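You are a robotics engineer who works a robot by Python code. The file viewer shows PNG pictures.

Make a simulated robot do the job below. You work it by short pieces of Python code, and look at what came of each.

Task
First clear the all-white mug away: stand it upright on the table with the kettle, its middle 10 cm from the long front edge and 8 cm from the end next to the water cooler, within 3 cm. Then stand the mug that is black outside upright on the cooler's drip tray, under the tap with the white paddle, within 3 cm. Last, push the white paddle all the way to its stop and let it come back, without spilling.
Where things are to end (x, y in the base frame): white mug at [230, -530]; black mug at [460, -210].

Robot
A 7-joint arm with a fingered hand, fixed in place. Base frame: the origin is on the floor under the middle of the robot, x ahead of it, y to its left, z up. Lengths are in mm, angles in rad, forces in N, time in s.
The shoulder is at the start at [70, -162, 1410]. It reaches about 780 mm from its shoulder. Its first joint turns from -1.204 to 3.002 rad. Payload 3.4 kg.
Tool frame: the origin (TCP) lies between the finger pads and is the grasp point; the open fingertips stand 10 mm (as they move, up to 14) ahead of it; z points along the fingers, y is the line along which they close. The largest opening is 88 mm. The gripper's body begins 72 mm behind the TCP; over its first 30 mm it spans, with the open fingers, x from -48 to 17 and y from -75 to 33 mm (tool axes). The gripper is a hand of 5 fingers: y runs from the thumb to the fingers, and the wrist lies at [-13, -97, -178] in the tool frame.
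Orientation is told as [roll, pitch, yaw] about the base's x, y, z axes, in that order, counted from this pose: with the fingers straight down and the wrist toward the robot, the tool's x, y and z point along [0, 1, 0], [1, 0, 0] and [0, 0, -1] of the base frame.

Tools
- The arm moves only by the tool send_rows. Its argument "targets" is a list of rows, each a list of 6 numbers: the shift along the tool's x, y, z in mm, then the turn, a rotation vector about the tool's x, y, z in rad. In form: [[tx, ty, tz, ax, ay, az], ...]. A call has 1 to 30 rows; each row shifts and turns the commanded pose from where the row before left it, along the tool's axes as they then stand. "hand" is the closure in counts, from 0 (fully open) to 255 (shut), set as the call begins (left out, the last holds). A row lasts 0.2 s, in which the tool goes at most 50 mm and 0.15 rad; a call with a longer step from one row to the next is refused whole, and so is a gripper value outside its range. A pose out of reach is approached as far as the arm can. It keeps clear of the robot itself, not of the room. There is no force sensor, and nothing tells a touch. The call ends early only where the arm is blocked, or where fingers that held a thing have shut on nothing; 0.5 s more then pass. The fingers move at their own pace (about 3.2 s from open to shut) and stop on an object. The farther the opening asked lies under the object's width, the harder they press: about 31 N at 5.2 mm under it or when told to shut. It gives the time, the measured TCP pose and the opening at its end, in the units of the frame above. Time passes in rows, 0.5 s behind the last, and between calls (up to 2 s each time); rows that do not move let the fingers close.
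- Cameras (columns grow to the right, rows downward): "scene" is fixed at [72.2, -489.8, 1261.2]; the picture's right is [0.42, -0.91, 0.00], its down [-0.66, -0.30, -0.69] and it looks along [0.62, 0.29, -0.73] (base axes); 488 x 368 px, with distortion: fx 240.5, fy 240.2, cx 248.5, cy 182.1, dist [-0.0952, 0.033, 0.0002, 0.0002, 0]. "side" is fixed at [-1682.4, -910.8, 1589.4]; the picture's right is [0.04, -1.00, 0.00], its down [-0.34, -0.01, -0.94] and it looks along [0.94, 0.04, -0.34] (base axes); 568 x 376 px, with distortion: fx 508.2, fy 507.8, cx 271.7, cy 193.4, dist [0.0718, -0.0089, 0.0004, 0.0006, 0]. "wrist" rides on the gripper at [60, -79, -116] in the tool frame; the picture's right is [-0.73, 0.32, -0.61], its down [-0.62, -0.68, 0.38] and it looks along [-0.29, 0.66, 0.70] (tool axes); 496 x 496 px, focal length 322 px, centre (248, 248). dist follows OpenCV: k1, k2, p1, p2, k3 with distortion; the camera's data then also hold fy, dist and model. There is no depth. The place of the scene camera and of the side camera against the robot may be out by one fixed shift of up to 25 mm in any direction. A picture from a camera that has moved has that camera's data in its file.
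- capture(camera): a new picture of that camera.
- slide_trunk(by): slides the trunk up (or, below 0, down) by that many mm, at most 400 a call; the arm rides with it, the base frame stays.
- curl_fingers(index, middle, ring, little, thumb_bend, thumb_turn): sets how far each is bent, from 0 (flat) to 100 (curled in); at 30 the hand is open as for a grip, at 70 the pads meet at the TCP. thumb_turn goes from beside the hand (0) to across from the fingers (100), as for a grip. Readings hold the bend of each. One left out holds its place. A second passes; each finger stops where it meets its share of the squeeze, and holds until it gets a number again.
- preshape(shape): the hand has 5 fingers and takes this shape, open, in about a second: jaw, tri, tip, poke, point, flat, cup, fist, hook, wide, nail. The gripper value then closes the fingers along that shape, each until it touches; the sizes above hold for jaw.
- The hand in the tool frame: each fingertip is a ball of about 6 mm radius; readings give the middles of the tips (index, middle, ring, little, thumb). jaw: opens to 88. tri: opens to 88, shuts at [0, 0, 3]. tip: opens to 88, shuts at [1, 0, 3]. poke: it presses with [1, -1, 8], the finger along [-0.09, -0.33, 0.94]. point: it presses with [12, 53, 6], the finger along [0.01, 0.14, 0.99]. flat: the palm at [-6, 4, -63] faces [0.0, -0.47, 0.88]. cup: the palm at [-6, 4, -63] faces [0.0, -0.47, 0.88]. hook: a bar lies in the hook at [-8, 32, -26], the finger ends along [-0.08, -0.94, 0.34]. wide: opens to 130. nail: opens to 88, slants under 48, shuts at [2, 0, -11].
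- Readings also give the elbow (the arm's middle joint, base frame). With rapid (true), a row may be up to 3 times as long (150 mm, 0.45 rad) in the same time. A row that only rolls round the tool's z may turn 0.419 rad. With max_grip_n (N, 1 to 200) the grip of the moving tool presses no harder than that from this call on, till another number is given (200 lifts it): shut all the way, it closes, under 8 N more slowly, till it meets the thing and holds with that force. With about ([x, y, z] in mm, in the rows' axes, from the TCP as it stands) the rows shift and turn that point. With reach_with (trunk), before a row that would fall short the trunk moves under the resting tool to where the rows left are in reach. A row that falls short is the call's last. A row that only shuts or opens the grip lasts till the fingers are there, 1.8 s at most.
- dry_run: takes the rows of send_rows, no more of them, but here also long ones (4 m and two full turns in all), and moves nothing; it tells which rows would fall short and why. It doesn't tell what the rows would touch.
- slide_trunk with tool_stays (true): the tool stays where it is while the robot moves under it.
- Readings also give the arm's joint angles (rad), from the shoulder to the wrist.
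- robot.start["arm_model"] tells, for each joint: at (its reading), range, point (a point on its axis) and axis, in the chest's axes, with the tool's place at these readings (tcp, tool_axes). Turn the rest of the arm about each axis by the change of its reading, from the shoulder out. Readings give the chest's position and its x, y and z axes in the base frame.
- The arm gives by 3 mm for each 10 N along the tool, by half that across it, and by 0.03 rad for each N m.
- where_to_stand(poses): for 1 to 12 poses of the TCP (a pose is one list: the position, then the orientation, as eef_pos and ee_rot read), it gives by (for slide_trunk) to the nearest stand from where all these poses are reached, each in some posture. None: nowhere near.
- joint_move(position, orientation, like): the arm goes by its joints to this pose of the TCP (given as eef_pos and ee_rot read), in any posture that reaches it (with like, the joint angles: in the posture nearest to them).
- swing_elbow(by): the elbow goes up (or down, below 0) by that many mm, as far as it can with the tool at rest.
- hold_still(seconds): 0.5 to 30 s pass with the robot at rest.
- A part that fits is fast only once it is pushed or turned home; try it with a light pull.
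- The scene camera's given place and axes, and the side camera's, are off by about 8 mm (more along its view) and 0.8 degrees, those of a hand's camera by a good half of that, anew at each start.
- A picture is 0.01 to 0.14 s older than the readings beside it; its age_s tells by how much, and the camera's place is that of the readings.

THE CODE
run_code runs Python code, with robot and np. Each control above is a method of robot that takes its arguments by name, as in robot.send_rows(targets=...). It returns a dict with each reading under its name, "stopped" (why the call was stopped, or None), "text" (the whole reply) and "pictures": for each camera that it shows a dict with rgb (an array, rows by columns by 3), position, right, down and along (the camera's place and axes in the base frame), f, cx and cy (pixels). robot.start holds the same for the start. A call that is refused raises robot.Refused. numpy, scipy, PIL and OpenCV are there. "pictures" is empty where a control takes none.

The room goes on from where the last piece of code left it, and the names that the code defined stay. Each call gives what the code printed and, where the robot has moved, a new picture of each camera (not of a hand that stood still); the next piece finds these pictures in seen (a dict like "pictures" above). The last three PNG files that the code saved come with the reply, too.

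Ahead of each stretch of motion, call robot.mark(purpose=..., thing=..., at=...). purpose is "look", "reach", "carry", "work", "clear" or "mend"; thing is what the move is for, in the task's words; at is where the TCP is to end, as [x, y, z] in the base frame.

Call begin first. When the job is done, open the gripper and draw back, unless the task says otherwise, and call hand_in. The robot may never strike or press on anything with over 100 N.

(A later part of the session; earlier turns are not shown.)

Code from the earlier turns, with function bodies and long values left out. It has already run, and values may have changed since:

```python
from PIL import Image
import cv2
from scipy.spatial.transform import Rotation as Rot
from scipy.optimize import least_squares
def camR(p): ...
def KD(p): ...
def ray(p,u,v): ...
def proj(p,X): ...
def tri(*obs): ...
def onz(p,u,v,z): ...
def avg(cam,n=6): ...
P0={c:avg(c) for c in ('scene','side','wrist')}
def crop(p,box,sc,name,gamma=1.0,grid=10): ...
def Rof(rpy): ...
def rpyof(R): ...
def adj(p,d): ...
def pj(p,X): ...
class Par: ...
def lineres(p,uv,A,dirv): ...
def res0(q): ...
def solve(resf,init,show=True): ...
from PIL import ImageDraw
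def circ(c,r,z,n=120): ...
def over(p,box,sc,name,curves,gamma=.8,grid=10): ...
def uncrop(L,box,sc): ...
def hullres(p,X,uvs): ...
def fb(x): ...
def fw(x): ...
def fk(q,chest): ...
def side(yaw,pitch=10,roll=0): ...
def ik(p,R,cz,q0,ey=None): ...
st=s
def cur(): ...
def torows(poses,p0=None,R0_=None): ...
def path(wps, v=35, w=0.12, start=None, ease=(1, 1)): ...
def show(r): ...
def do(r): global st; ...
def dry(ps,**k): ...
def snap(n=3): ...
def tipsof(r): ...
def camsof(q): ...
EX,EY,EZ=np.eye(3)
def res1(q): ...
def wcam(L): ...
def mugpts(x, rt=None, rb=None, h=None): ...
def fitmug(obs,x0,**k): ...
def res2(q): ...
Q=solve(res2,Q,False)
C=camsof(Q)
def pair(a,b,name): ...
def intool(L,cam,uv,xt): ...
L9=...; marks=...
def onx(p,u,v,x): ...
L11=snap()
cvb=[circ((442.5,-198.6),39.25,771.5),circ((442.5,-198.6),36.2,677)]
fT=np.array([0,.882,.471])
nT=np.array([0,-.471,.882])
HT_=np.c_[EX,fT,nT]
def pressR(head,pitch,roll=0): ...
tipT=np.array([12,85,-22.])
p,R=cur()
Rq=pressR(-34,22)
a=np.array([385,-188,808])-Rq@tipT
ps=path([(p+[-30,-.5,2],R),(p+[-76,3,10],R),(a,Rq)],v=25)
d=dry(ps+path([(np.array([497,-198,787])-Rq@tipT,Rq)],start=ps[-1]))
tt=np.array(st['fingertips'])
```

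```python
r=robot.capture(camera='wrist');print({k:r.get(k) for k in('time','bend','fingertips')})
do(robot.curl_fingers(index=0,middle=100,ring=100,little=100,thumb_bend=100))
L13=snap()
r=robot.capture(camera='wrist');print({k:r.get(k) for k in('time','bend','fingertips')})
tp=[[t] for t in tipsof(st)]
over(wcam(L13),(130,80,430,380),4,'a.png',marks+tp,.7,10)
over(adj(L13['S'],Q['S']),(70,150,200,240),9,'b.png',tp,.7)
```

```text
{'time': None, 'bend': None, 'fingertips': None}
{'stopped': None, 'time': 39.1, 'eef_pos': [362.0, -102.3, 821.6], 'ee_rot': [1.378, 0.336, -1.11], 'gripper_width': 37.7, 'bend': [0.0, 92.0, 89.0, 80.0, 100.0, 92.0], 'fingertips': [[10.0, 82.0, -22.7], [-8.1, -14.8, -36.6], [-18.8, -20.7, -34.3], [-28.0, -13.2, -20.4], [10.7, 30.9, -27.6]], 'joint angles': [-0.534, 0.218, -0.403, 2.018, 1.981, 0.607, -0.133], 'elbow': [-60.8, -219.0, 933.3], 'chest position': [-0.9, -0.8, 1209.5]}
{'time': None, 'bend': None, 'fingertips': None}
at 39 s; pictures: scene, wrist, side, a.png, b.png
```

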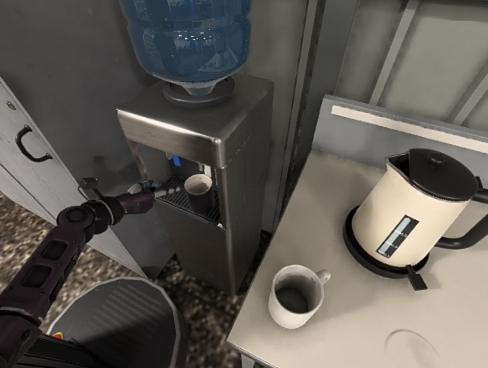

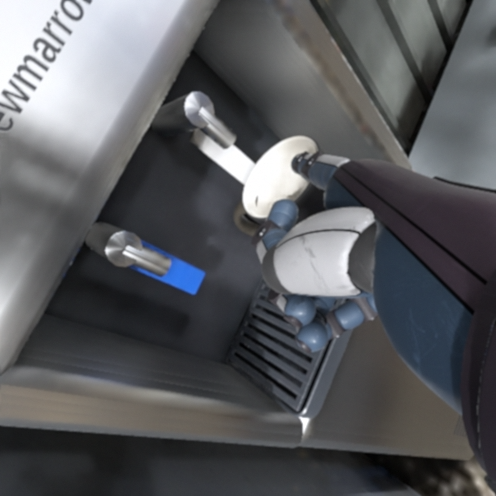

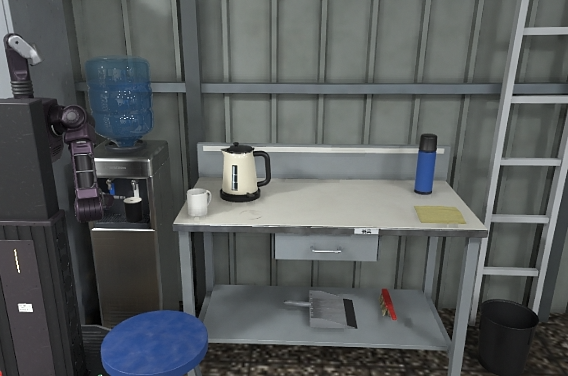

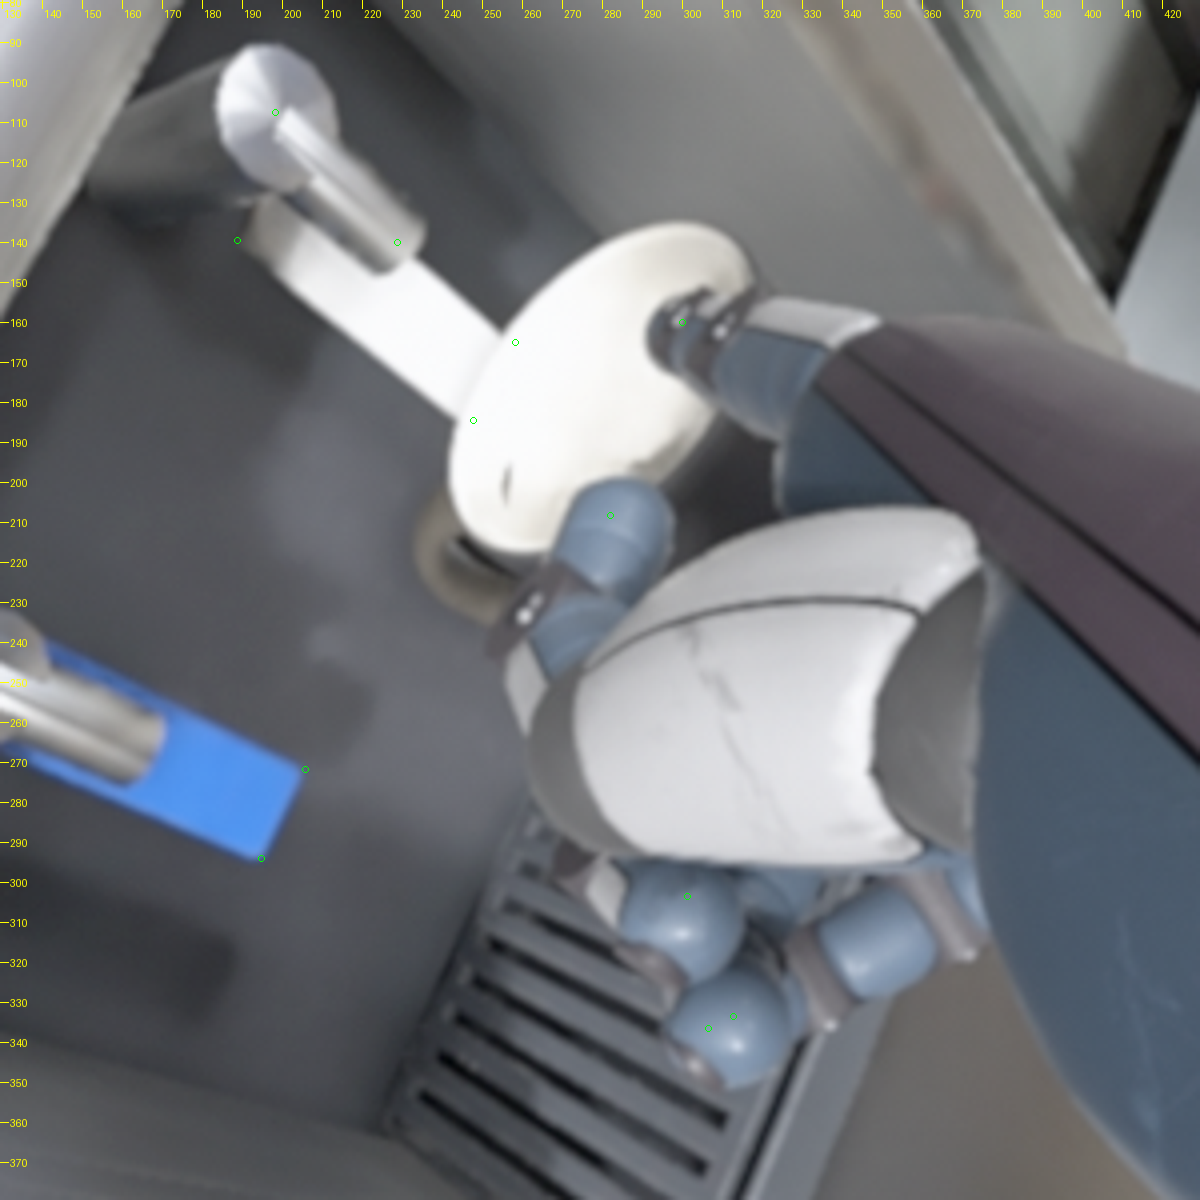

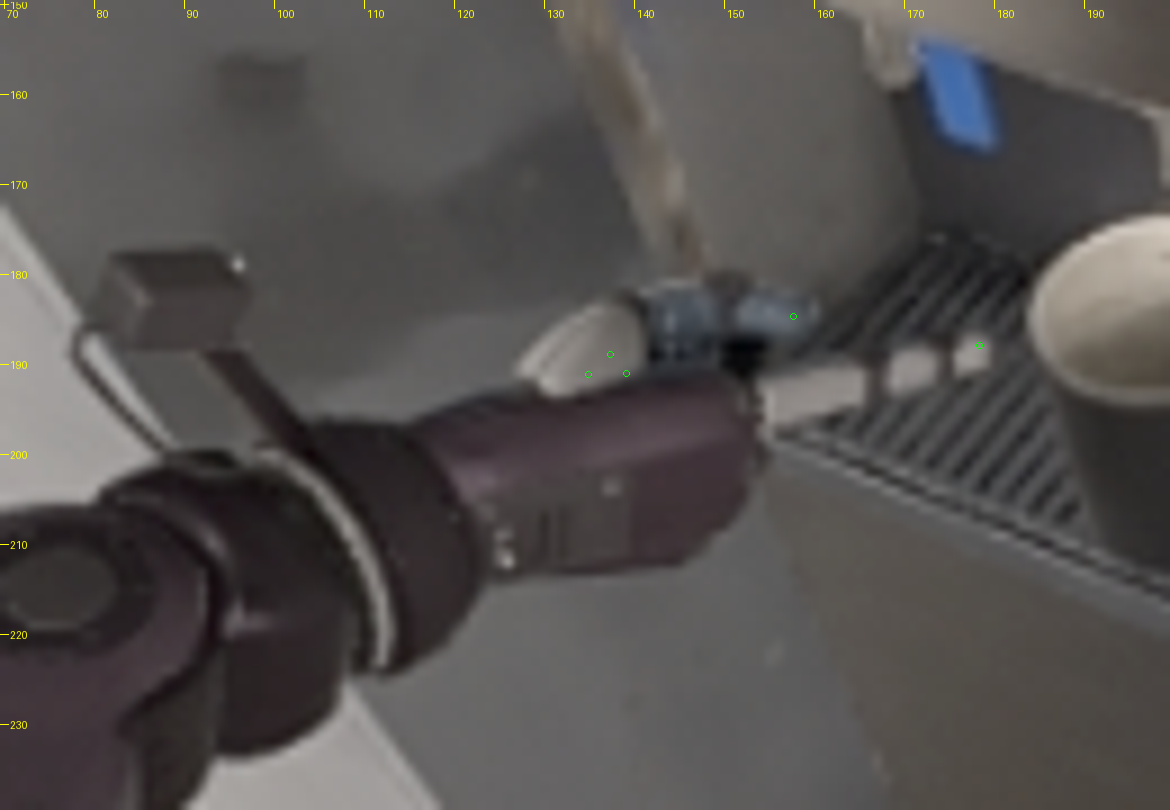

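```python
p,R=cur();W13=wcam(L13)
for n,a_,b_ in[('thMP',(139,186.5),(283,268)),('thIP',(150,184),(272,232)),('thBase',(124,195),(368,255)),('iPIP',(167,192),(311,167))]:
    X,e=tri((C['S'],*a_),(W13,*b_));print(n,(R.T@(X-p)).round(),e)
print('noz',tri((C['S'],200.3,169.6),(C['W2'],86.5,227),(C['W3'],158,131),(wcam(L9),125,193),(W13,229,141)))
print('padTL',tri((C['W2'],47.5,219.5),(C['W3'],99.5,128.5),(W13,190.5,140)))
o,d=ray(W13,243,183.5);print('pad left low',o+d*(-193.7-o[1])/d[1])
o,d=ray(W13,254.5,162.5);print('pad right low',o+d*(-215.3-o[1])/d[1])
tipT=np.array(st['fingertips'][0])
def caps(L):
    o=[]
    for (a,ra),(b,rb) in zip(L[:-1],L[1:]):
        for t in np.linspace(0,1,12): o.append(np.r_[np.array(a)*(1-t)+np.array(b)*t,ra*(1-t)+rb*t])
    return o
HM=np.array(caps([((7,20,-55),8),(tipT,6)])+caps([((0,-28,-80),15),((5,-12,-38),11),((8,14,-27),8),((10.7,31,-27.6),7)])
 +caps([((-9,22,-55),10),((-9,15,-19),8),((-8,-6,-23),7),((-8,-15,-37),6)])+caps([((-25,19,-56),10),((-22,10,-18),8),((-20,-11,-21),7),((-19,-21,-34),6)])
 +caps([((-39,14,-59),10),((-35,18,-24),8),((-31,0,-14),7),((-28,-13,-20),6)])
 +sum([caps([((x,14,-62),14),((x*.8-3,-42,-105),18)]) for x in(4,-15,-34)],[])+caps([((-13,-60,-128),34),((-13,-97,-178),48)])+[[63,-86,-123,28]])
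def dseg(P_,a,b):
    a=np.array(a,float);b=np.array(b,float);t=np.clip((P_-a)@(b-a)/((b-a)@(b-a)),0,1);return np.linalg.norm(P_-a-t[:,None]*(b-a),axis=1)
def dbox(P_,lo,hi): return np.linalg.norm(np.maximum(np.maximum(lo-P_,P_-hi),0),axis=1)
def clear(tp_,R):
    P_=(HM[:,:3]-tipT)@R.T+tp_;r_=HM[:,3]
    d={'mug':np.hypot(np.maximum(np.linalg.norm(P_[:,:2]-[442.5,-198.6],axis=1)-39.3,0),np.maximum(P_[:,2]-771.5,0)),
    'handle':dseg(P_,(477,-179,758),(496,-168,755))-9,'noz':dseg(P_,(460.5,-204,817),(460.5,-204,848))-7.5,'stream':dseg(P_,(460.5,-204,700),(460.5,-204,815)),
    'bnoz':np.minimum(dseg(P_,(460.5,-95.5,817),(460.5,-95.5,848))-7.5,dseg(P_,(462,-95.5,848),(510,-95.5,848))-14),'bpad':dbox(P_,np.array([485,-107,764]),np.array([490,-84,835])),
    'head':dbox(P_,np.array([411,-303,873]),np.array([700,0,975]))}
    return {k:int(round((v-r_).min())) for k,v in d.items()}
for hd in(-34,-40,-45):
  for pt in(18,24):
    for rl in(0,-12,12):
        Rr=pressR(hd,pt,rl);a=clear(np.array([480,-198,786]),Rr);b=clear(np.array([499,-198,787]),Rr)
        print(hd,pt,rl,{k:min(a[k],b[k]) for k in a})
```

```text
thMP [  6. -11. -41.] [1.4, 1.4]
thIP [ 11.  12. -30.] [1.0, 1.0]
thBase [ 11. -32. -85.] [3.0, 3.0]
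iPIP [  8.  57. -41.] [3.0, 3.0]
noz (array([ 458.7, -202.5,  813.5]), [1.1, 0.7, 0.5, 0.7, 1.6])
padTL (array([ 485.9, -193.1,  832.3]), [0.9, 0.7, 0.3])
pad left low [ 490.34782914 -193.7         766.94591324]
pad right low [ 486.03566634 -215.3         768.60278336]
-34 18 0 {'mug': -2, 'handle': 18, 'noz': 17, 'stream': 10, 'bnoz': 15, 'bpad': 19, 'head': 30}
-34 18 -12 {'mug': -7, 'handle': 18, 'noz': 17, 'stream': 10, 'bnoz': 18, 'bpad': 28, 'head': 23}
-34 18 12 {'mug': 3, 'handle': 18, 'noz': 17, 'stream': 10, 'bnoz': 13, 'bpad': 11, 'head': 37}
-34 24 0 {'mug': 1, 'handle': 19, 'noz': 15, 'stream': 10, 'bnoz': 14, 'bpad': 20, 'head': 19}
-34 24 -12 {'mug': -2, 'handle': 19, 'noz': 15, 'stream': 10, 'bnoz': 16, 'bpad': 28, 'head': 13}
-34 24 12 {'mug': 6, 'handle': 19, 'noz': 15, 'stream': 10, 'bnoz': 6, 'bpad': 11, 'head': 26}
-40 18 0 {'mug': 3, 'handle': 18, 'noz': 18, 'stream': 11, 'bnoz': 7, 'bpad': 10, 'head': 20}
-40 18 -12 {'mug': -2, 'handle': 18, 'noz': 18, 'stream': 11, 'bnoz': 10, 'bpad': 20, 'head': 12}
-40 18 12 {'mug': 8, 'handle': 18, 'noz': 18, 'stream': 11, 'bnoz': 6, 'bpad': 2, 'head': 28}
-40 24 0 {'mug': 6, 'handle': 19, 'noz': 16, 'stream': 11, 'bnoz': 7, 'bpad': 10, 'head': 10}
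-40 24 -12 {'mug': 2, 'handle': 19, 'noz': 16, 'stream': 11, 'bnoz': 8, 'bpad': 20, 'head': 3}
-40 24 12 {'mug': 8, 'handle': 19, 'noz': 16, 'stream': 11, 'bnoz': 0, 'bpad': 2, 'head': 18}
-45 18 0 {'mug': 8, 'handle': 18, 'noz': 19, 'stream': 12, 'bnoz': 2, 'bpad': 2, 'head': 10}
-45 18 -12 {'mug': 3, 'handle': 18, 'noz': 19, 'stream': 12, 'bnoz': 5, 'bpad': 12, 'head': 2}
-45 18 12 {'mug': 8, 'handle': 18, 'noz': 19, 'stream': 12, 'bnoz': 1, 'bpad': -6, 'head': 19}
-45 24 0 {'mug': 8, 'handle': 19, 'noz': 17, 'stream': 12, 'bnoz': 2, 'bpad': 2, 'head': 2}
-45 24 -12 {'mug': 6, 'handle': 19, 'noz': 17, 'stream': 12, 'bnoz': 2, 'bpad': 12, 'head': -7}
-45 24 12 {'mug': 8, 'handle': 19, 'noz': 17, 'stream': 12, 'bnoz': -3, 'bpad': -6, 'head': 10}
at 39 s; pictures: none, as the robot has not moved
```

```python
out=[]
for z in(788,791,794,797):
  best=[]
  for hd in range(-26,-44,-2):
    for pt in range(14,32,2):
      for rl in range(-8,30,4):
        Rr=pressR(hd,pt,rl);a=clear(np.array([476,-197.5,z]),Rr);b=clear(np.array([497,-198,z+1]),Rr)
        c={k:min(a[k],b[k]) for k in a};best.append((min(c.values()),sum(min(v,15) for v in c.values()),hd,pt,rl,c))
  for b in sorted(best,key=lambda t:t[:2])[-3:]: print(z,b)
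```

```text
788 (8, 80, -32, 30, 4, {'mug': 9, 'handle': 20, 'noz': 11, 'stream': 8, 'bnoz': 8, 'bpad': 22, 'head': 14})
788 (8, 81, -34, 28, 4, {'mug': 8, 'handle': 20, 'noz': 12, 'stream': 8, 'bnoz': 8, 'bpad': 19, 'head': 16})
788 (8, 82, -32, 30, -4, {'mug': 8, 'handle': 20, 'noz': 11, 'stream': 8, 'bnoz': 15, 'bpad': 28, 'head': 10})
791 (8, 81, -36, 26, 0, {'mug': 8, 'handle': 23, 'noz': 11, 'stream': 8, 'bnoz': 9, 'bpad': 19, 'head': 15})
791 (8, 82, -32, 28, 0, {'mug': 8, 'handle': 23, 'noz': 10, 'stream': 8, 'bnoz': 11, 'bpad': 25, 'head': 16})
791 (8, 85, -32, 28, -4, {'mug': 8, 'handle': 23, 'noz': 10, 'stream': 8, 'bnoz': 15, 'bpad': 28, 'head': 14})
794 (8, 81, -34, 26, -4, {'mug': 8, 'handle': 25, 'noz': 8, 'stream': 8, 'bnoz': 12, 'bpad': 25, 'head': 15})
794 (8, 82, -32, 28, 0, {'mug': 11, 'handle': 25, 'noz': 8, 'stream': 8, 'bnoz': 10, 'bpad': 25, 'head': 15})
794 (8, 83, -32, 28, -4, {'mug': 10, 'handle': 25, 'noz': 8, 'stream': 8, 'bnoz': 13, 'bpad': 28, 'head': 14})
797 (8, 77, -38, 24, -8, {'mug': 9, 'handle': 28, 'noz': 8, 'stream': 9, 'bnoz': 10, 'bpad': 22, 'head': 11})
797 (8, 78, -38, 24, -4, {'mug': 10, 'handle': 28, 'noz': 8, 'stream': 9, 'bnoz': 8, 'bpad': 19, 'head': 13})
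797 (8, 79, -38, 22, -4, {'mug': 8, 'handle': 28, 'noz': 8, 'stream': 9, 'bnoz': 9, 'bpad': 18, 'head': 16})
at 39 s; pictures: none, as the robot has not moved
```

```python
Rr=pressR(-33,28,-2)
def tcp(t): return np.array(t,float)-Rr@tipT
ps=path([(tcp((440,-186,799)),Rr),(tcp((471,-197.5,791)),Rr)],v=20)
print([min(clear(a+b@tipT,b).items(),key=lambda t:t[1]) for a,b in ps])
d=dry(ps+[(tcp((502,-198,792)),Rr)]);print(d)
if 'every row' in d and min(min(clear(a+b@tipT,b).values()) for a,b in ps)>=5:
    robot.mark(purpose='reach',thing='white paddle',at=[round(float(v)) for v in ps[-1][0]])
    do(robot.send_rows(targets=torows(ps)))
    L14=snap();print(tipsof(st)[0])
    tp=[[t] for t in tipsof(st)]
    over(wcam(L14),(150,40,390,280),5,'a.png',marks+tp,.9,10)
    over(adj(L14['S'],Q['S']),(150,145,230,205),14,'b.png',tp,.8)
    over(adj(L14['D'],Q['D']),(95,165,160,225),15,'c.png',tp,.7)
```

```text
[('mug', 34), ('mug', 28), ('mug', 25), ('noz', 21), ('stream', 11), ('stream', 5), ('stream', 5)]
every row is in reach
{'stopped': None, 'time': 41.0, 'eef_pos': [453.1, -116.1, 808.4], 'ee_rot': [1.301, 0.408, -1.12], 'gripper_width': 37.2, 'bend': [0.0, 100.0, 100.0, 87.0, 100.0, 92.0], 'fingertips': [[10.0, 82.0, -22.7], [-7.5, -6.1, -47.7], [-20.6, -7.8, -53.1], [-24.7, -16.1, -32.9], [10.7, 30.9, -27.6]], 'joint angles': [-0.209, 0.316, -0.443, 1.88, 2.45, 0.719, -0.358], 'elbow': [34.9, -245.0, 910.1], 'chest position': [-0.4, -0.9, 1209.5]}
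[ 471.31142619 -197.82372746  790.26532805]
at 41 s; pictures: scene, wrist, side, a.png, b.png, c.png
```

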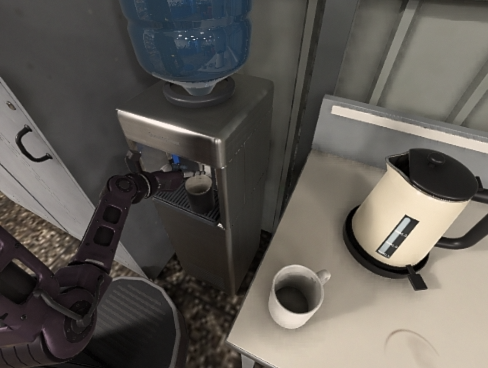

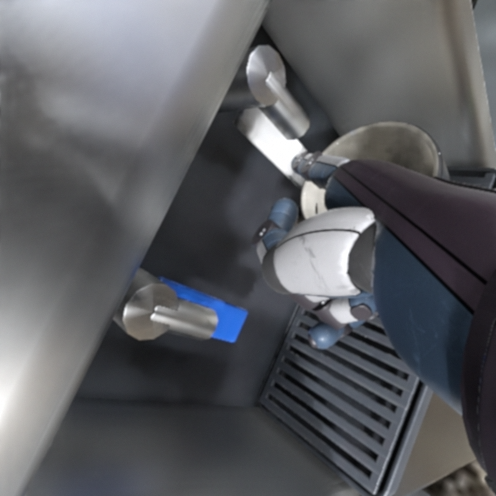

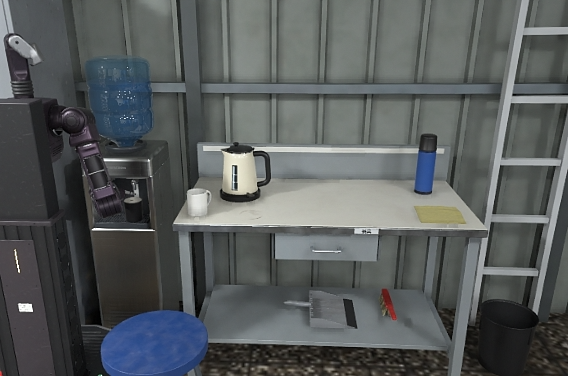

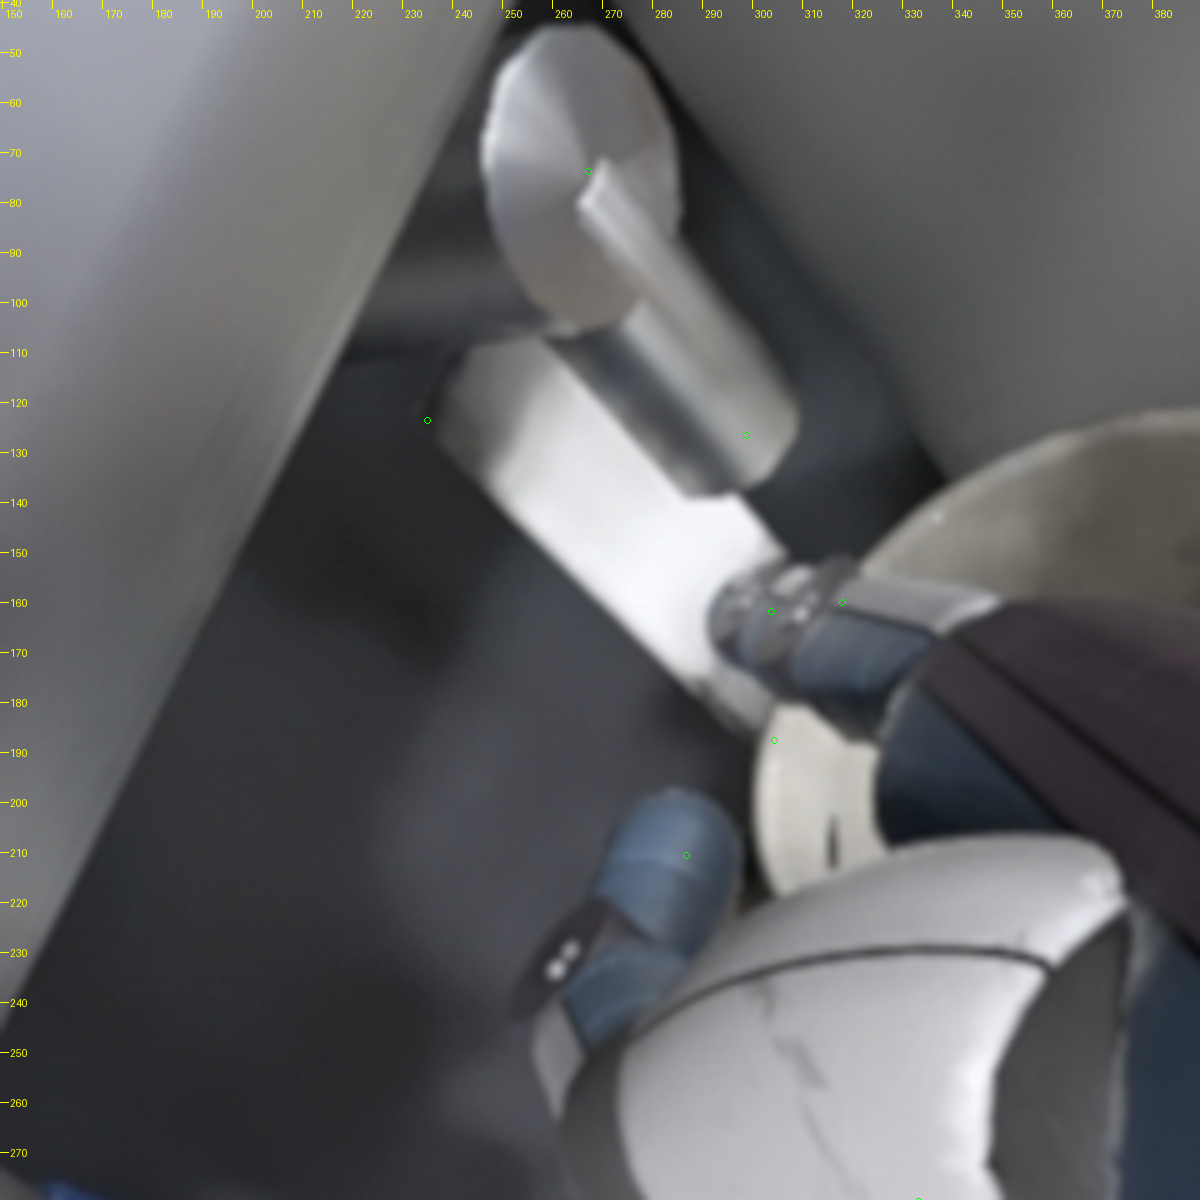

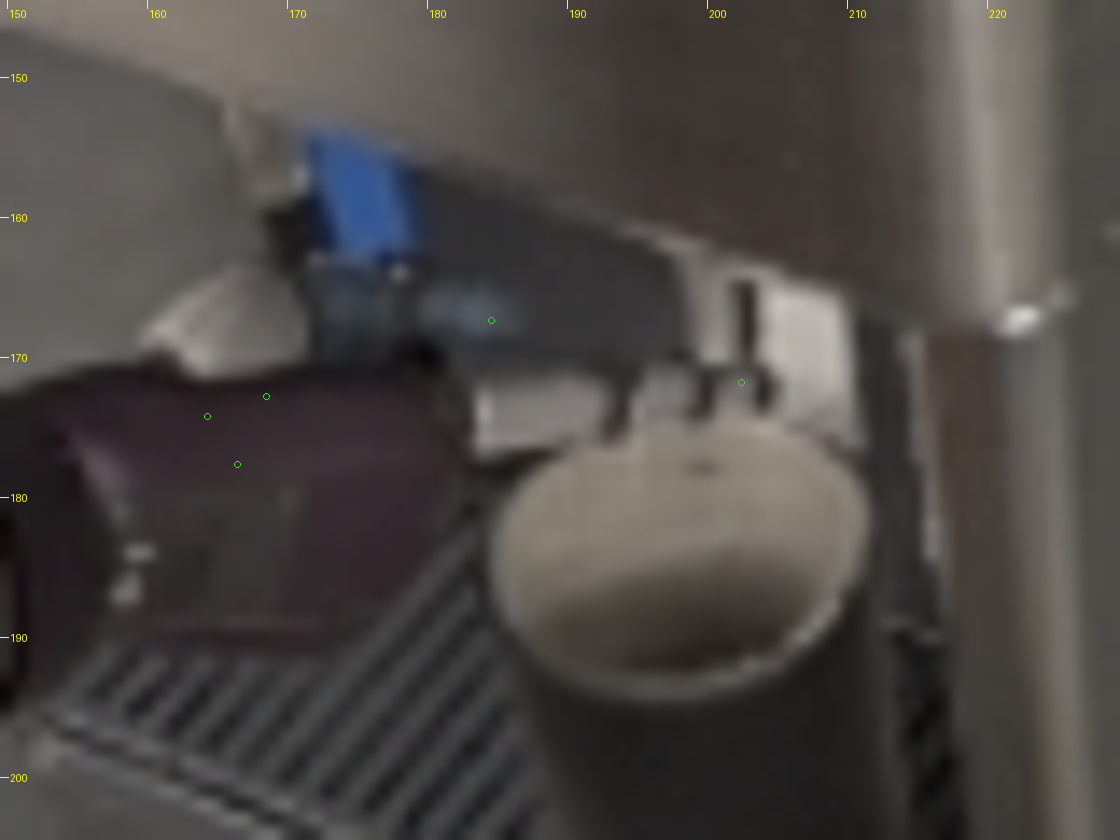

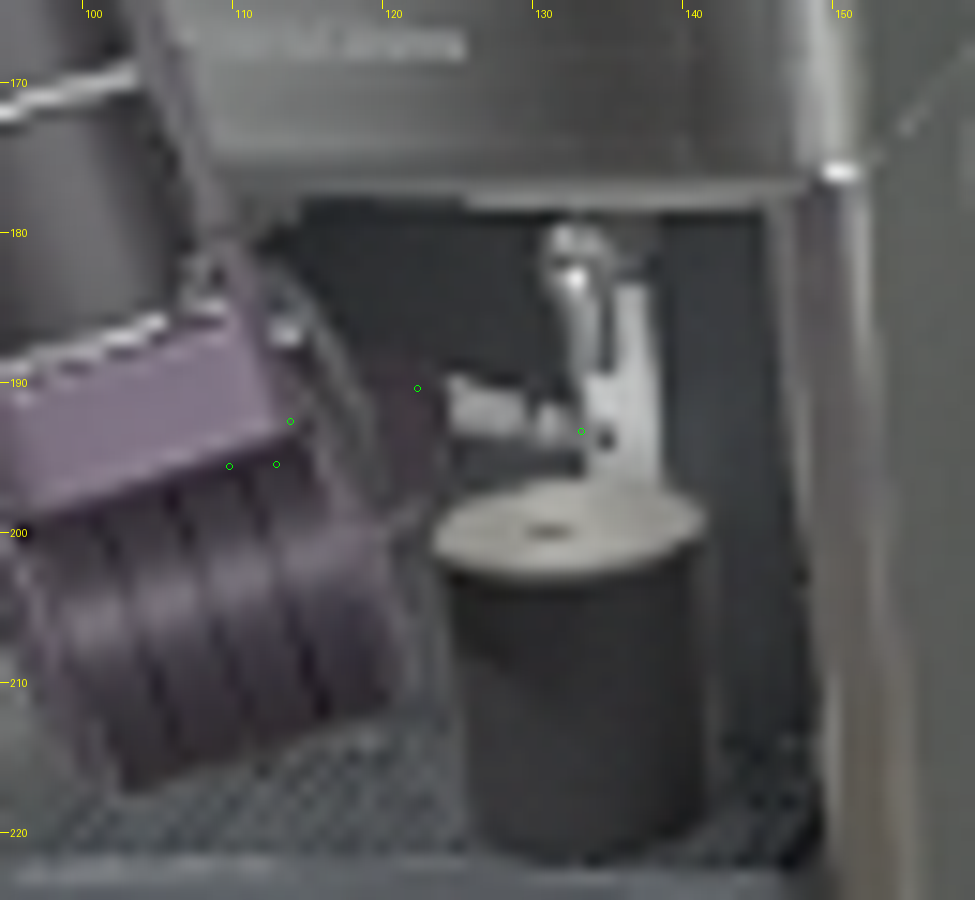

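```python
from scipy.ndimage import map_coordinates,gaussian_filter
import time
def padangle(pic):
    c=adj(pic,Q['W']);g=gaussian_filter(np.log(pic['rgb'].mean(2)+10),.7)
    zs=np.arange(801,826,1.);xs=np.arange(482,512,.2)
    X,Z=np.meshgrid(xs,zs);uv=pj(c,np.c_[X.ravel(),np.full(X.size,-193.3),Z.ravel()])
    I=map_coordinates(g,[uv[:,1],uv[:,0]],order=3).reshape(X.shape)
    e=xs[np.gradient(I,axis=1).argmin(1)]
    o=least_squares(lambda k:k[0]+k[1]*(813-zs)-e,[np.median(e),0],loss='cauchy',f_scale=.4)
    return round(float(np.arctan(o.x[1])),3),round(float(o.x[0]),1),round(float(np.median(abs(o.fun))),2)
for i in range(4):
    t=time.time();pic=robot.capture(camera='wrist')['pictures']['wrist'];print(padangle(pic),round(time.time()-t,2))
for x in(479,485,492,498,504): print(x,clear(np.array([x,-199,791]),Rr))
print(tri((C['S'],204,172.5),(C['D'],134.8,193.7)))
```

```text
(0.017, 490.6, 0.18) 0.63
(0.017, 490.6, 0.18) 0.36
(0.014, 490.6, 0.19) 0.31
(0.016, 490.6, 0.18) 0.3
479 {'mug': 14, 'handle': 24, 'noz': 9, 'stream': 8, 'bnoz': 23, 'bpad': 41, 'head': 25}
485 {'mug': 11, 'handle': 24, 'noz': 10, 'stream': 11, 'bnoz': 19, 'bpad': 36, 'head': 23}
492 {'mug': 8, 'handle': 26, 'noz': 11, 'stream': 15, 'bnoz': 16, 'bpad': 30, 'head': 19}
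498 {'mug': 7, 'handle': 27, 'noz': 13, 'stream': 18, 'bnoz': 13, 'bpad': 25, 'head': 13}
504 {'mug': 6, 'handle': 29, 'noz': 15, 'stream': 21, 'bnoz': 11, 'bpad': 19, 'head': 7}
(array([ 471.9, -203.3,  788.7]), [1.1, 1.1])
at 41 s; pictures: none, as the robot has not moved
```

```python
p,R=cur()
def mv(*ds): return [[float(v) for v in np.r_[R.T@np.array(d,float),0,0,0]] for d in ds]
robot.mark(purpose='work',thing='white paddle',at=[round(float(v)) for v in p+[27,0,0]])
PR=[];adv=0
def look():
    w=robot.capture(camera='wrist')['pictures']['wrist'];a=padangle(w);PR.append((w,st,a));print(st['time'],st['stopped'],adv,tipsof(st)[0].round(1),st['fingertips'][0],a);return a[0]
try:
    st=robot.send_rows(targets=mv((8,0,.3),(8,0,.3),(7,0,.4)));adv=23;a0=look()
    while st['stopped'] is None and adv<31:
        st=robot.send_rows(targets=mv((4,0,0)));adv+=4;a1=look()
        if a1-a0<.02: break
        a0=a1
    SP=robot.capture(camera='scene')['pictures']['scene']
finally:
    back=adv-3 if st['stopped'] is None else max(0,tipsof(st)[0][0]-474)
    do(robot.send_rows(targets=mv(*[(-back/3,0,0)]*3)))
L15=snap();print(padangle(L15['W']),tipsof(st)[0])
ims=[crop(w,(230,30,430,230),3,None,.8,20) for w,_,_ in PR]+[crop(L15['W'],(230,30,430,230),3,None,.8,20)]
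im=Image.new('RGB',(1200,1200))
for i,m in enumerate(ims): im.paste(m,(600*(i%2),600*(i//2)))
im.save('a.png')
pair(crop(SP,(170,150,225,205),11,None,.7),crop(L15['S'],(170,150,225,205),11,None,.7),'b.png')
```

```text
42.2 None 23 [ 493.2 -204.5  792.5] [11.7, 85.5, -27.3] (0.347, 496.1, 0.09)
43.6 None 27 [ 498.4 -198.2  790. ] [10.0, 83.9, -24.1] (0.444, 495.4, 0.3)
45.0 None 31 [ 497.1 -203.2  788.2] [9.0, 85.3, -26.2] (0.76, 495.2, 0.66)
{'stopped': None, 'time': 47.2, 'eef_pos': [458.6, -116.9, 809.1], 'ee_rot': [1.3, 0.409, -1.119], 'gripper_width': 31.5, 'bend': [7.0, 100.0, 100.0, 100.0, 100.0, 92.0], 'fingertips': [[6.3, 75.3, -13.4], [-7.5, -6.1, -47.7], [-20.6, -7.8, -53.1], [-30.1, -9.0, -56.3], [10.7, 30.9, -27.6]], 'joint angles': [-0.192, 0.318, -0.45, 1.873, 2.456, 0.726, -0.356], 'elbow': [36.5, -248.7, 912.7], 'chest position': [0.8, -1.3, 1209.3]}
(0.02, 486.9, 0.15) [ 480.33942487 -187.41275259  788.01234653]
at 47 s; pictures: scene, wrist, side, a.png, b.png
```

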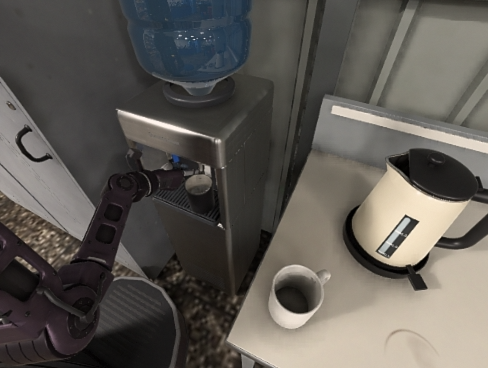

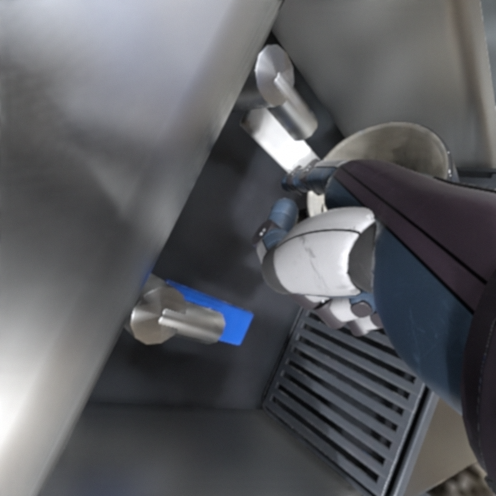

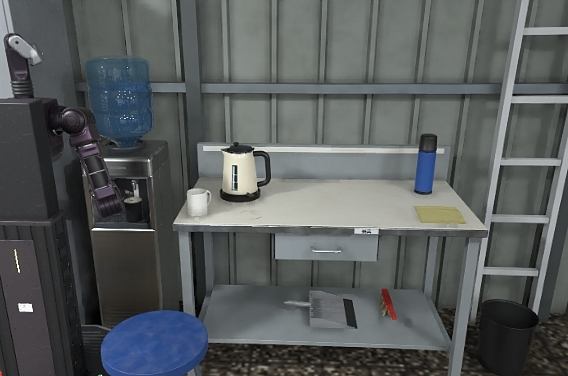

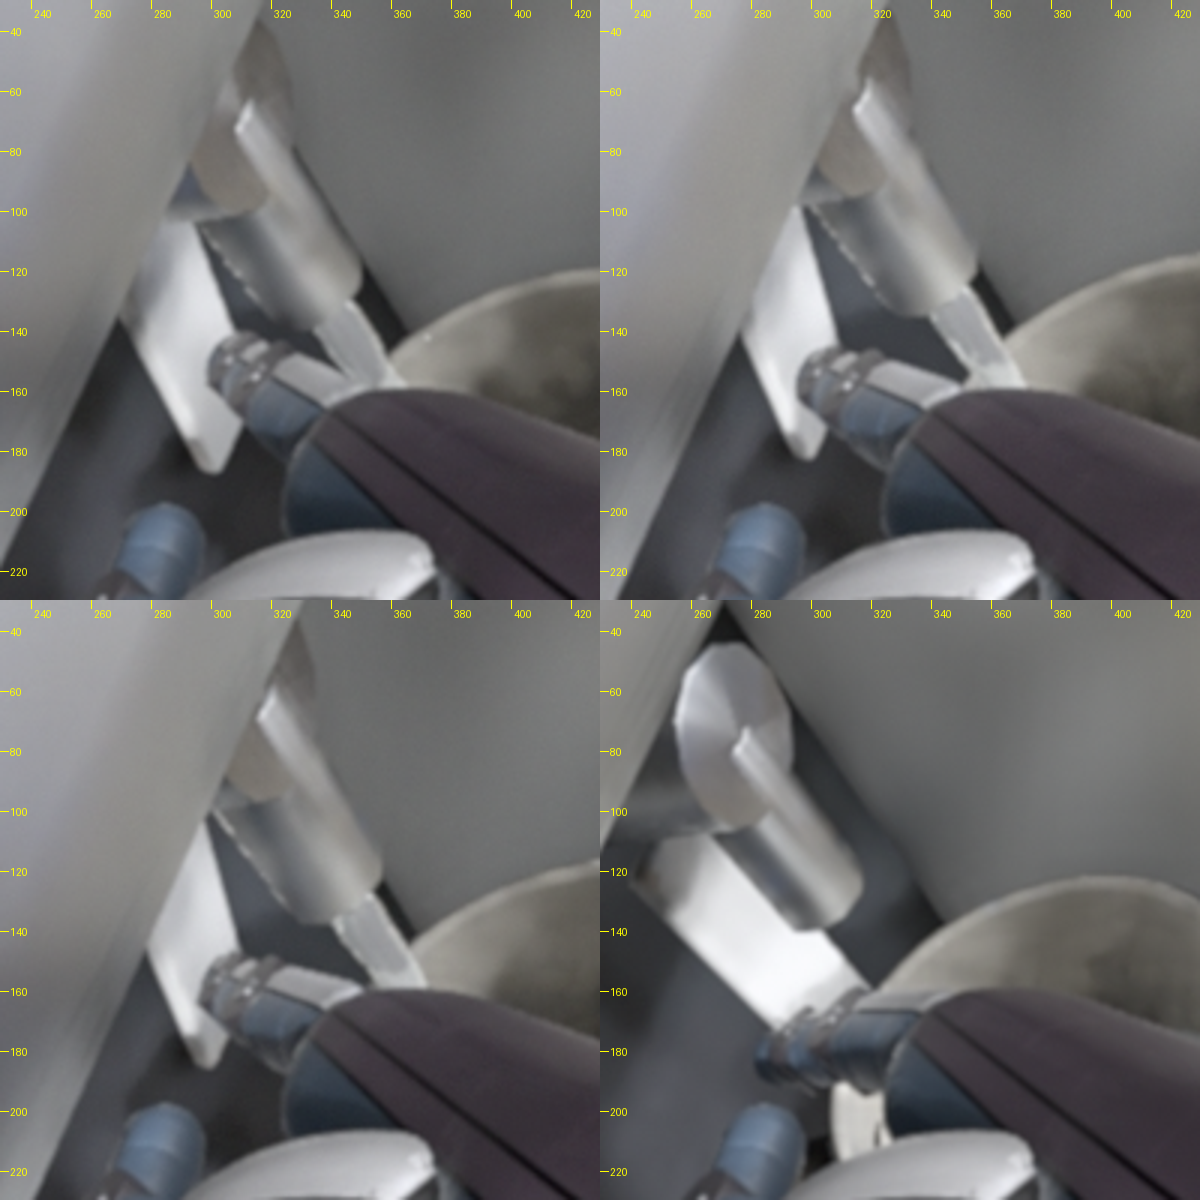

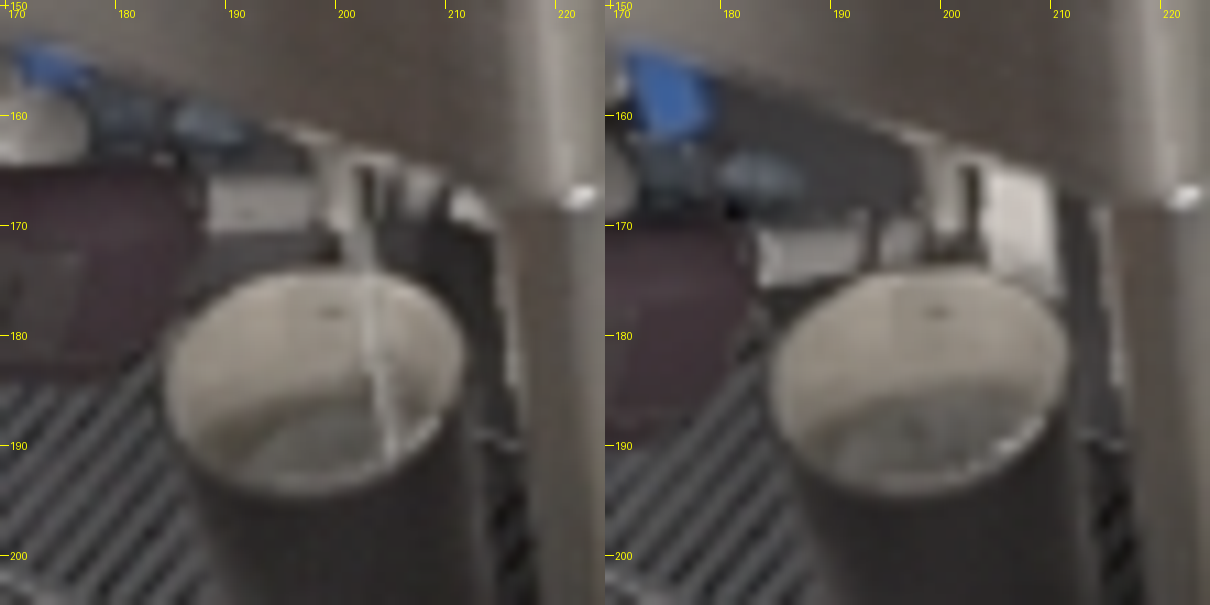

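```python
def planeview(pic,y=-193.3,xr=(445,525),zr=(850,755),k=7):
    c=adj(pic,Q['W']);xs=np.arange(xr[0],xr[1],1/k);zs=np.arange(zr[0],zr[1],-1/k);X,Z=np.meshgrid(xs,zs)
    uv=pj(c,np.c_[X.ravel(),np.full(X.size,y),Z.ravel()]).astype(np.float32)
    im=Image.fromarray(cv2.remap((255*(pic['rgb']/255.)**.7).astype(np.uint8),uv[:,0].reshape(X.shape),uv[:,1].reshape(X.shape),cv2.INTER_CUBIC));d=ImageDraw.Draw(im)
    for x in range(450,xr[1],10): d.text(((x-xr[0])*k,2),str(x),fill='yellow')
    for z in range(760,zr[0],10):
        d.text((2,(zr[0]-z)*k),str(z),fill='yellow')
        for x in range(450,xr[1],10): u,v=(x-xr[0])*k,(zr[0]-z)*k;d.ellipse([u-1,v-1,u+1,v+1],fill='red')
    return im
ims=[planeview(w) for w,_,_ in PR];im=Image.new('RGB',(560*3,665))
for i,m in enumerate(ims): im.paste(m,(560*i,0))
im.save('a.png')
def padangle2(pic,z0,z1):
    c=adj(pic,Q['W']);g=gaussian_filter(pic['rgb'].mean(2),.6)
    zs=np.arange(z0,z1,.5);xs=np.arange(486,522,.1)
    X,Z=np.meshgrid(xs,zs);uv=pj(c,np.c_[X.ravel(),np.full(X.size,-193.3),Z.ravel()])
    I=map_coordinates(g,[uv[:,1],uv[:,0]],order=3).reshape(X.shape)
    e=xs[np.gradient(I,axis=1).argmin(1)]
    o=least_squares(lambda k:k[0]+k[1]*(790-zs)-e,[np.median(e),0.3],loss='cauchy',f_scale=.3)
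    return round(float(np.arctan(o.x[1])),3),round(float(o.x[0]),1),round(float(np.median(abs(o.fun))),2)
for w,r_,_ in PR: print(padangle2(w,777,803),padangle2(w,780,800),r_['eef_pos'],r_['ee_rot'],r_['chest position'])
im=Image.new('RGB',(540*3,840))
for i,(w,_,_) in enumerate(PR): im.paste(crop(w,(270,55,360,195),6,None,.7),(540*i,0))
im.save('b.png')
```

```text
(0.351, 503.9, 0.07) (0.356, 503.9, 0.07) [476.8, -117.2, 809.8] [1.298, 0.413, -1.122] [-0.4, -0.7, 1209.5]
(0.404, 505.0, 0.09) (0.403, 504.9, 0.07) [480.9, -114.3, 809.3] [1.298, 0.418, -1.124] [-1.2, -1.8, 1208.0]
(0.404, 506.7, 0.09) (0.405, 506.6, 0.07) [482.0, -117.1, 808.1] [1.296, 0.414, -1.134] [-2.3, -2.4, 1209.4]
at 47 s; pictures: a.png, b.png
```

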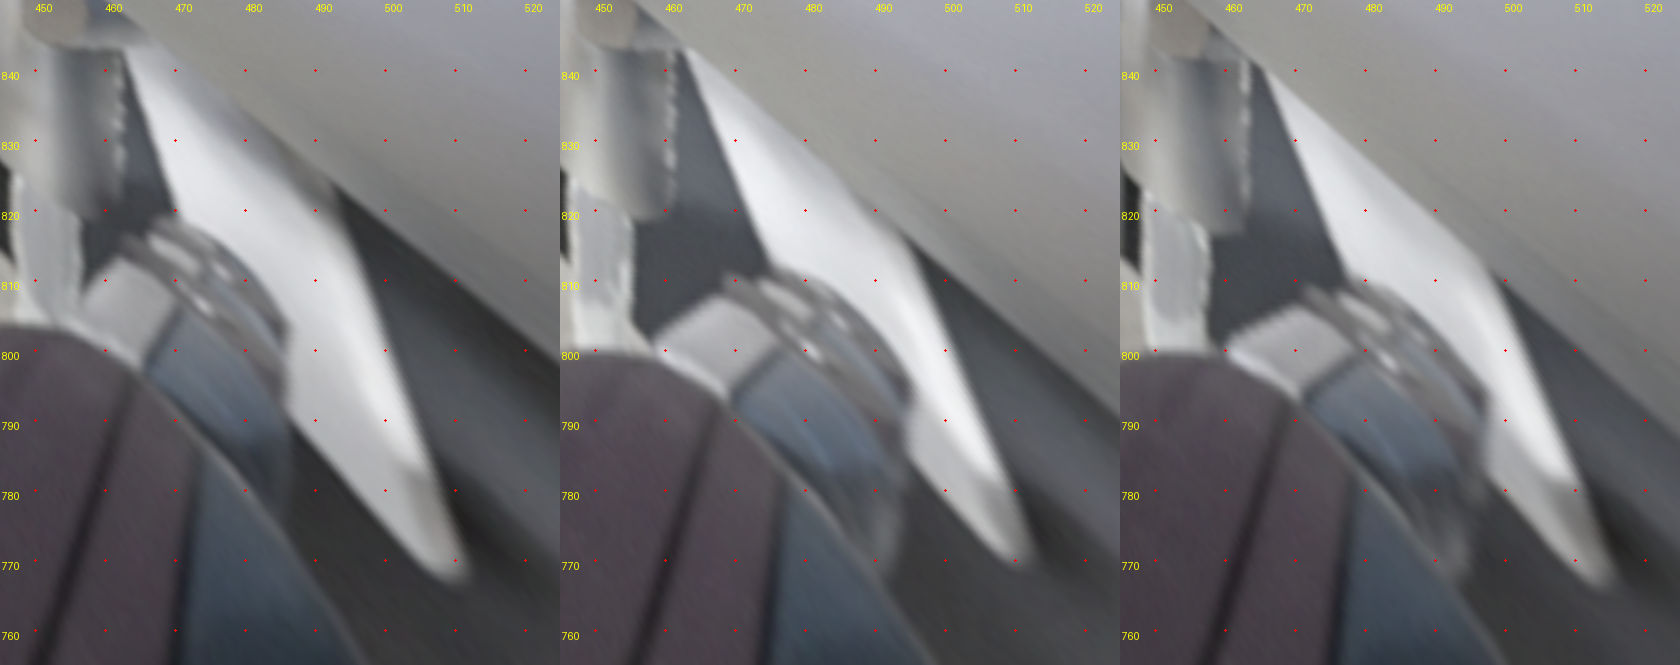

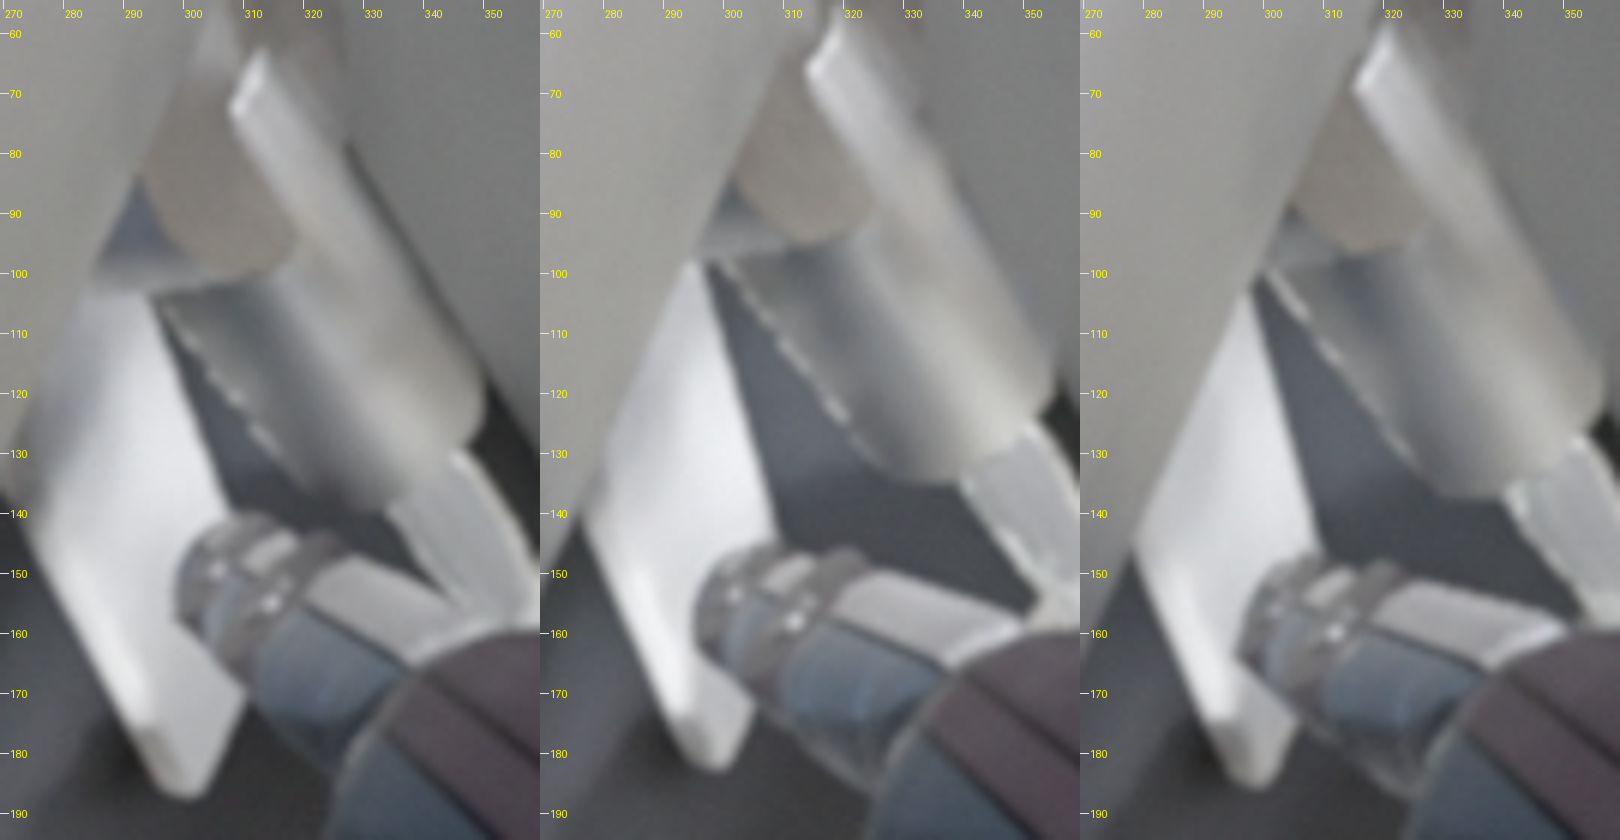

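```python
pa=path([(tcp((440,-186,800)),Rr),(tcp((395,-188,810)),Rr)],v=28,ease=(1,0))
pb=path([(tcp((350,-235,825)),Rr)],v=18,start=pa[-1],ease=(0,1))
d=dry(pa+pb);print(d,[min(clear(a+b@tipT,b).items(),key=lambda t:t[1]) for a,b in pa])
if 'every row' in d:
    rows=torows(pa+pb)
    robot.mark(purpose='clear',thing='white paddle',at=[round(float(v)) for v in pb[-1][0]])
    do(robot.send_rows(targets=rows[:len(pa)]))
    if st['stopped'] is None: do(robot.send_rows(targets=rows[len(pa):],hand=0))
    L16=snap()
    over(adj(L16['S'],Q['S']),(130,130,450,368),4,'a.png',[cvb[0],circ((230,-530),40,893),circ((230,-530),38,800)],.8,20)
    over(wcam(L16),(0,0,496,496),2,'b.png',cvb+marks,.7,20)
    pair(crop(P0['side'],(80,130,290,240),4,None,.7,20),crop(L16['D'],(80,130,290,240),4,None,.7,20),'c.png')
```

```text
every row is in reach [('stream', 6), ('noz', 15), ('mug', 27), ('mug', 34)]
{'stopped': None, 'time': 48.6, 'eef_pos': [373.6, -105.9, 829.3], 'ee_rot': [1.296, 0.413, -1.112], 'gripper_width': 36.1, 'bend': [0.0, 100.0, 100.0, 100.0, 100.0, 92.0], 'fingertips': [[9.8, 80.9, -20.9], [-7.5, -6.1, -47.7], [-20.6, -7.8, -53.1], [-30.1, -9.0, -56.3], [10.7, 30.9, -27.6]], 'joint angles': [-0.463, 0.323, -0.447, 2.108, 2.314, 0.745, -0.337], 'elbow': [-41.0, -246.0, 933.9], 'chest position': [0.5, -1.2, 1209.6]}
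{'stopped': None, 'time': 50.5, 'eef_pos': [329.7, -153.9, 843.3], 'ee_rot': [1.297, 0.411, -1.113], 'gripper_width': 129.9, 'bend': [13.0, 15.0, 12.0, 0.0, 0.0, 100.0], 'fingertips': [[4.8, 70.5, -11.9], [-9.4, 71.3, -11.2], [-22.8, 71.0, -13.8], [-38.1, 63.5, -29.7], [0.2, -71.7, -14.2]], 'joint angles': [-0.663, 0.461, -0.333, 2.239, 2.3, 0.682, -0.23], 'elbow': [-82.5, -290.8, 969.6], 'chest position': [-0.7, -1.7, 1209.3]}
at 51 s; pictures: scene, wrist, side, a.png, b.png, c.png
```

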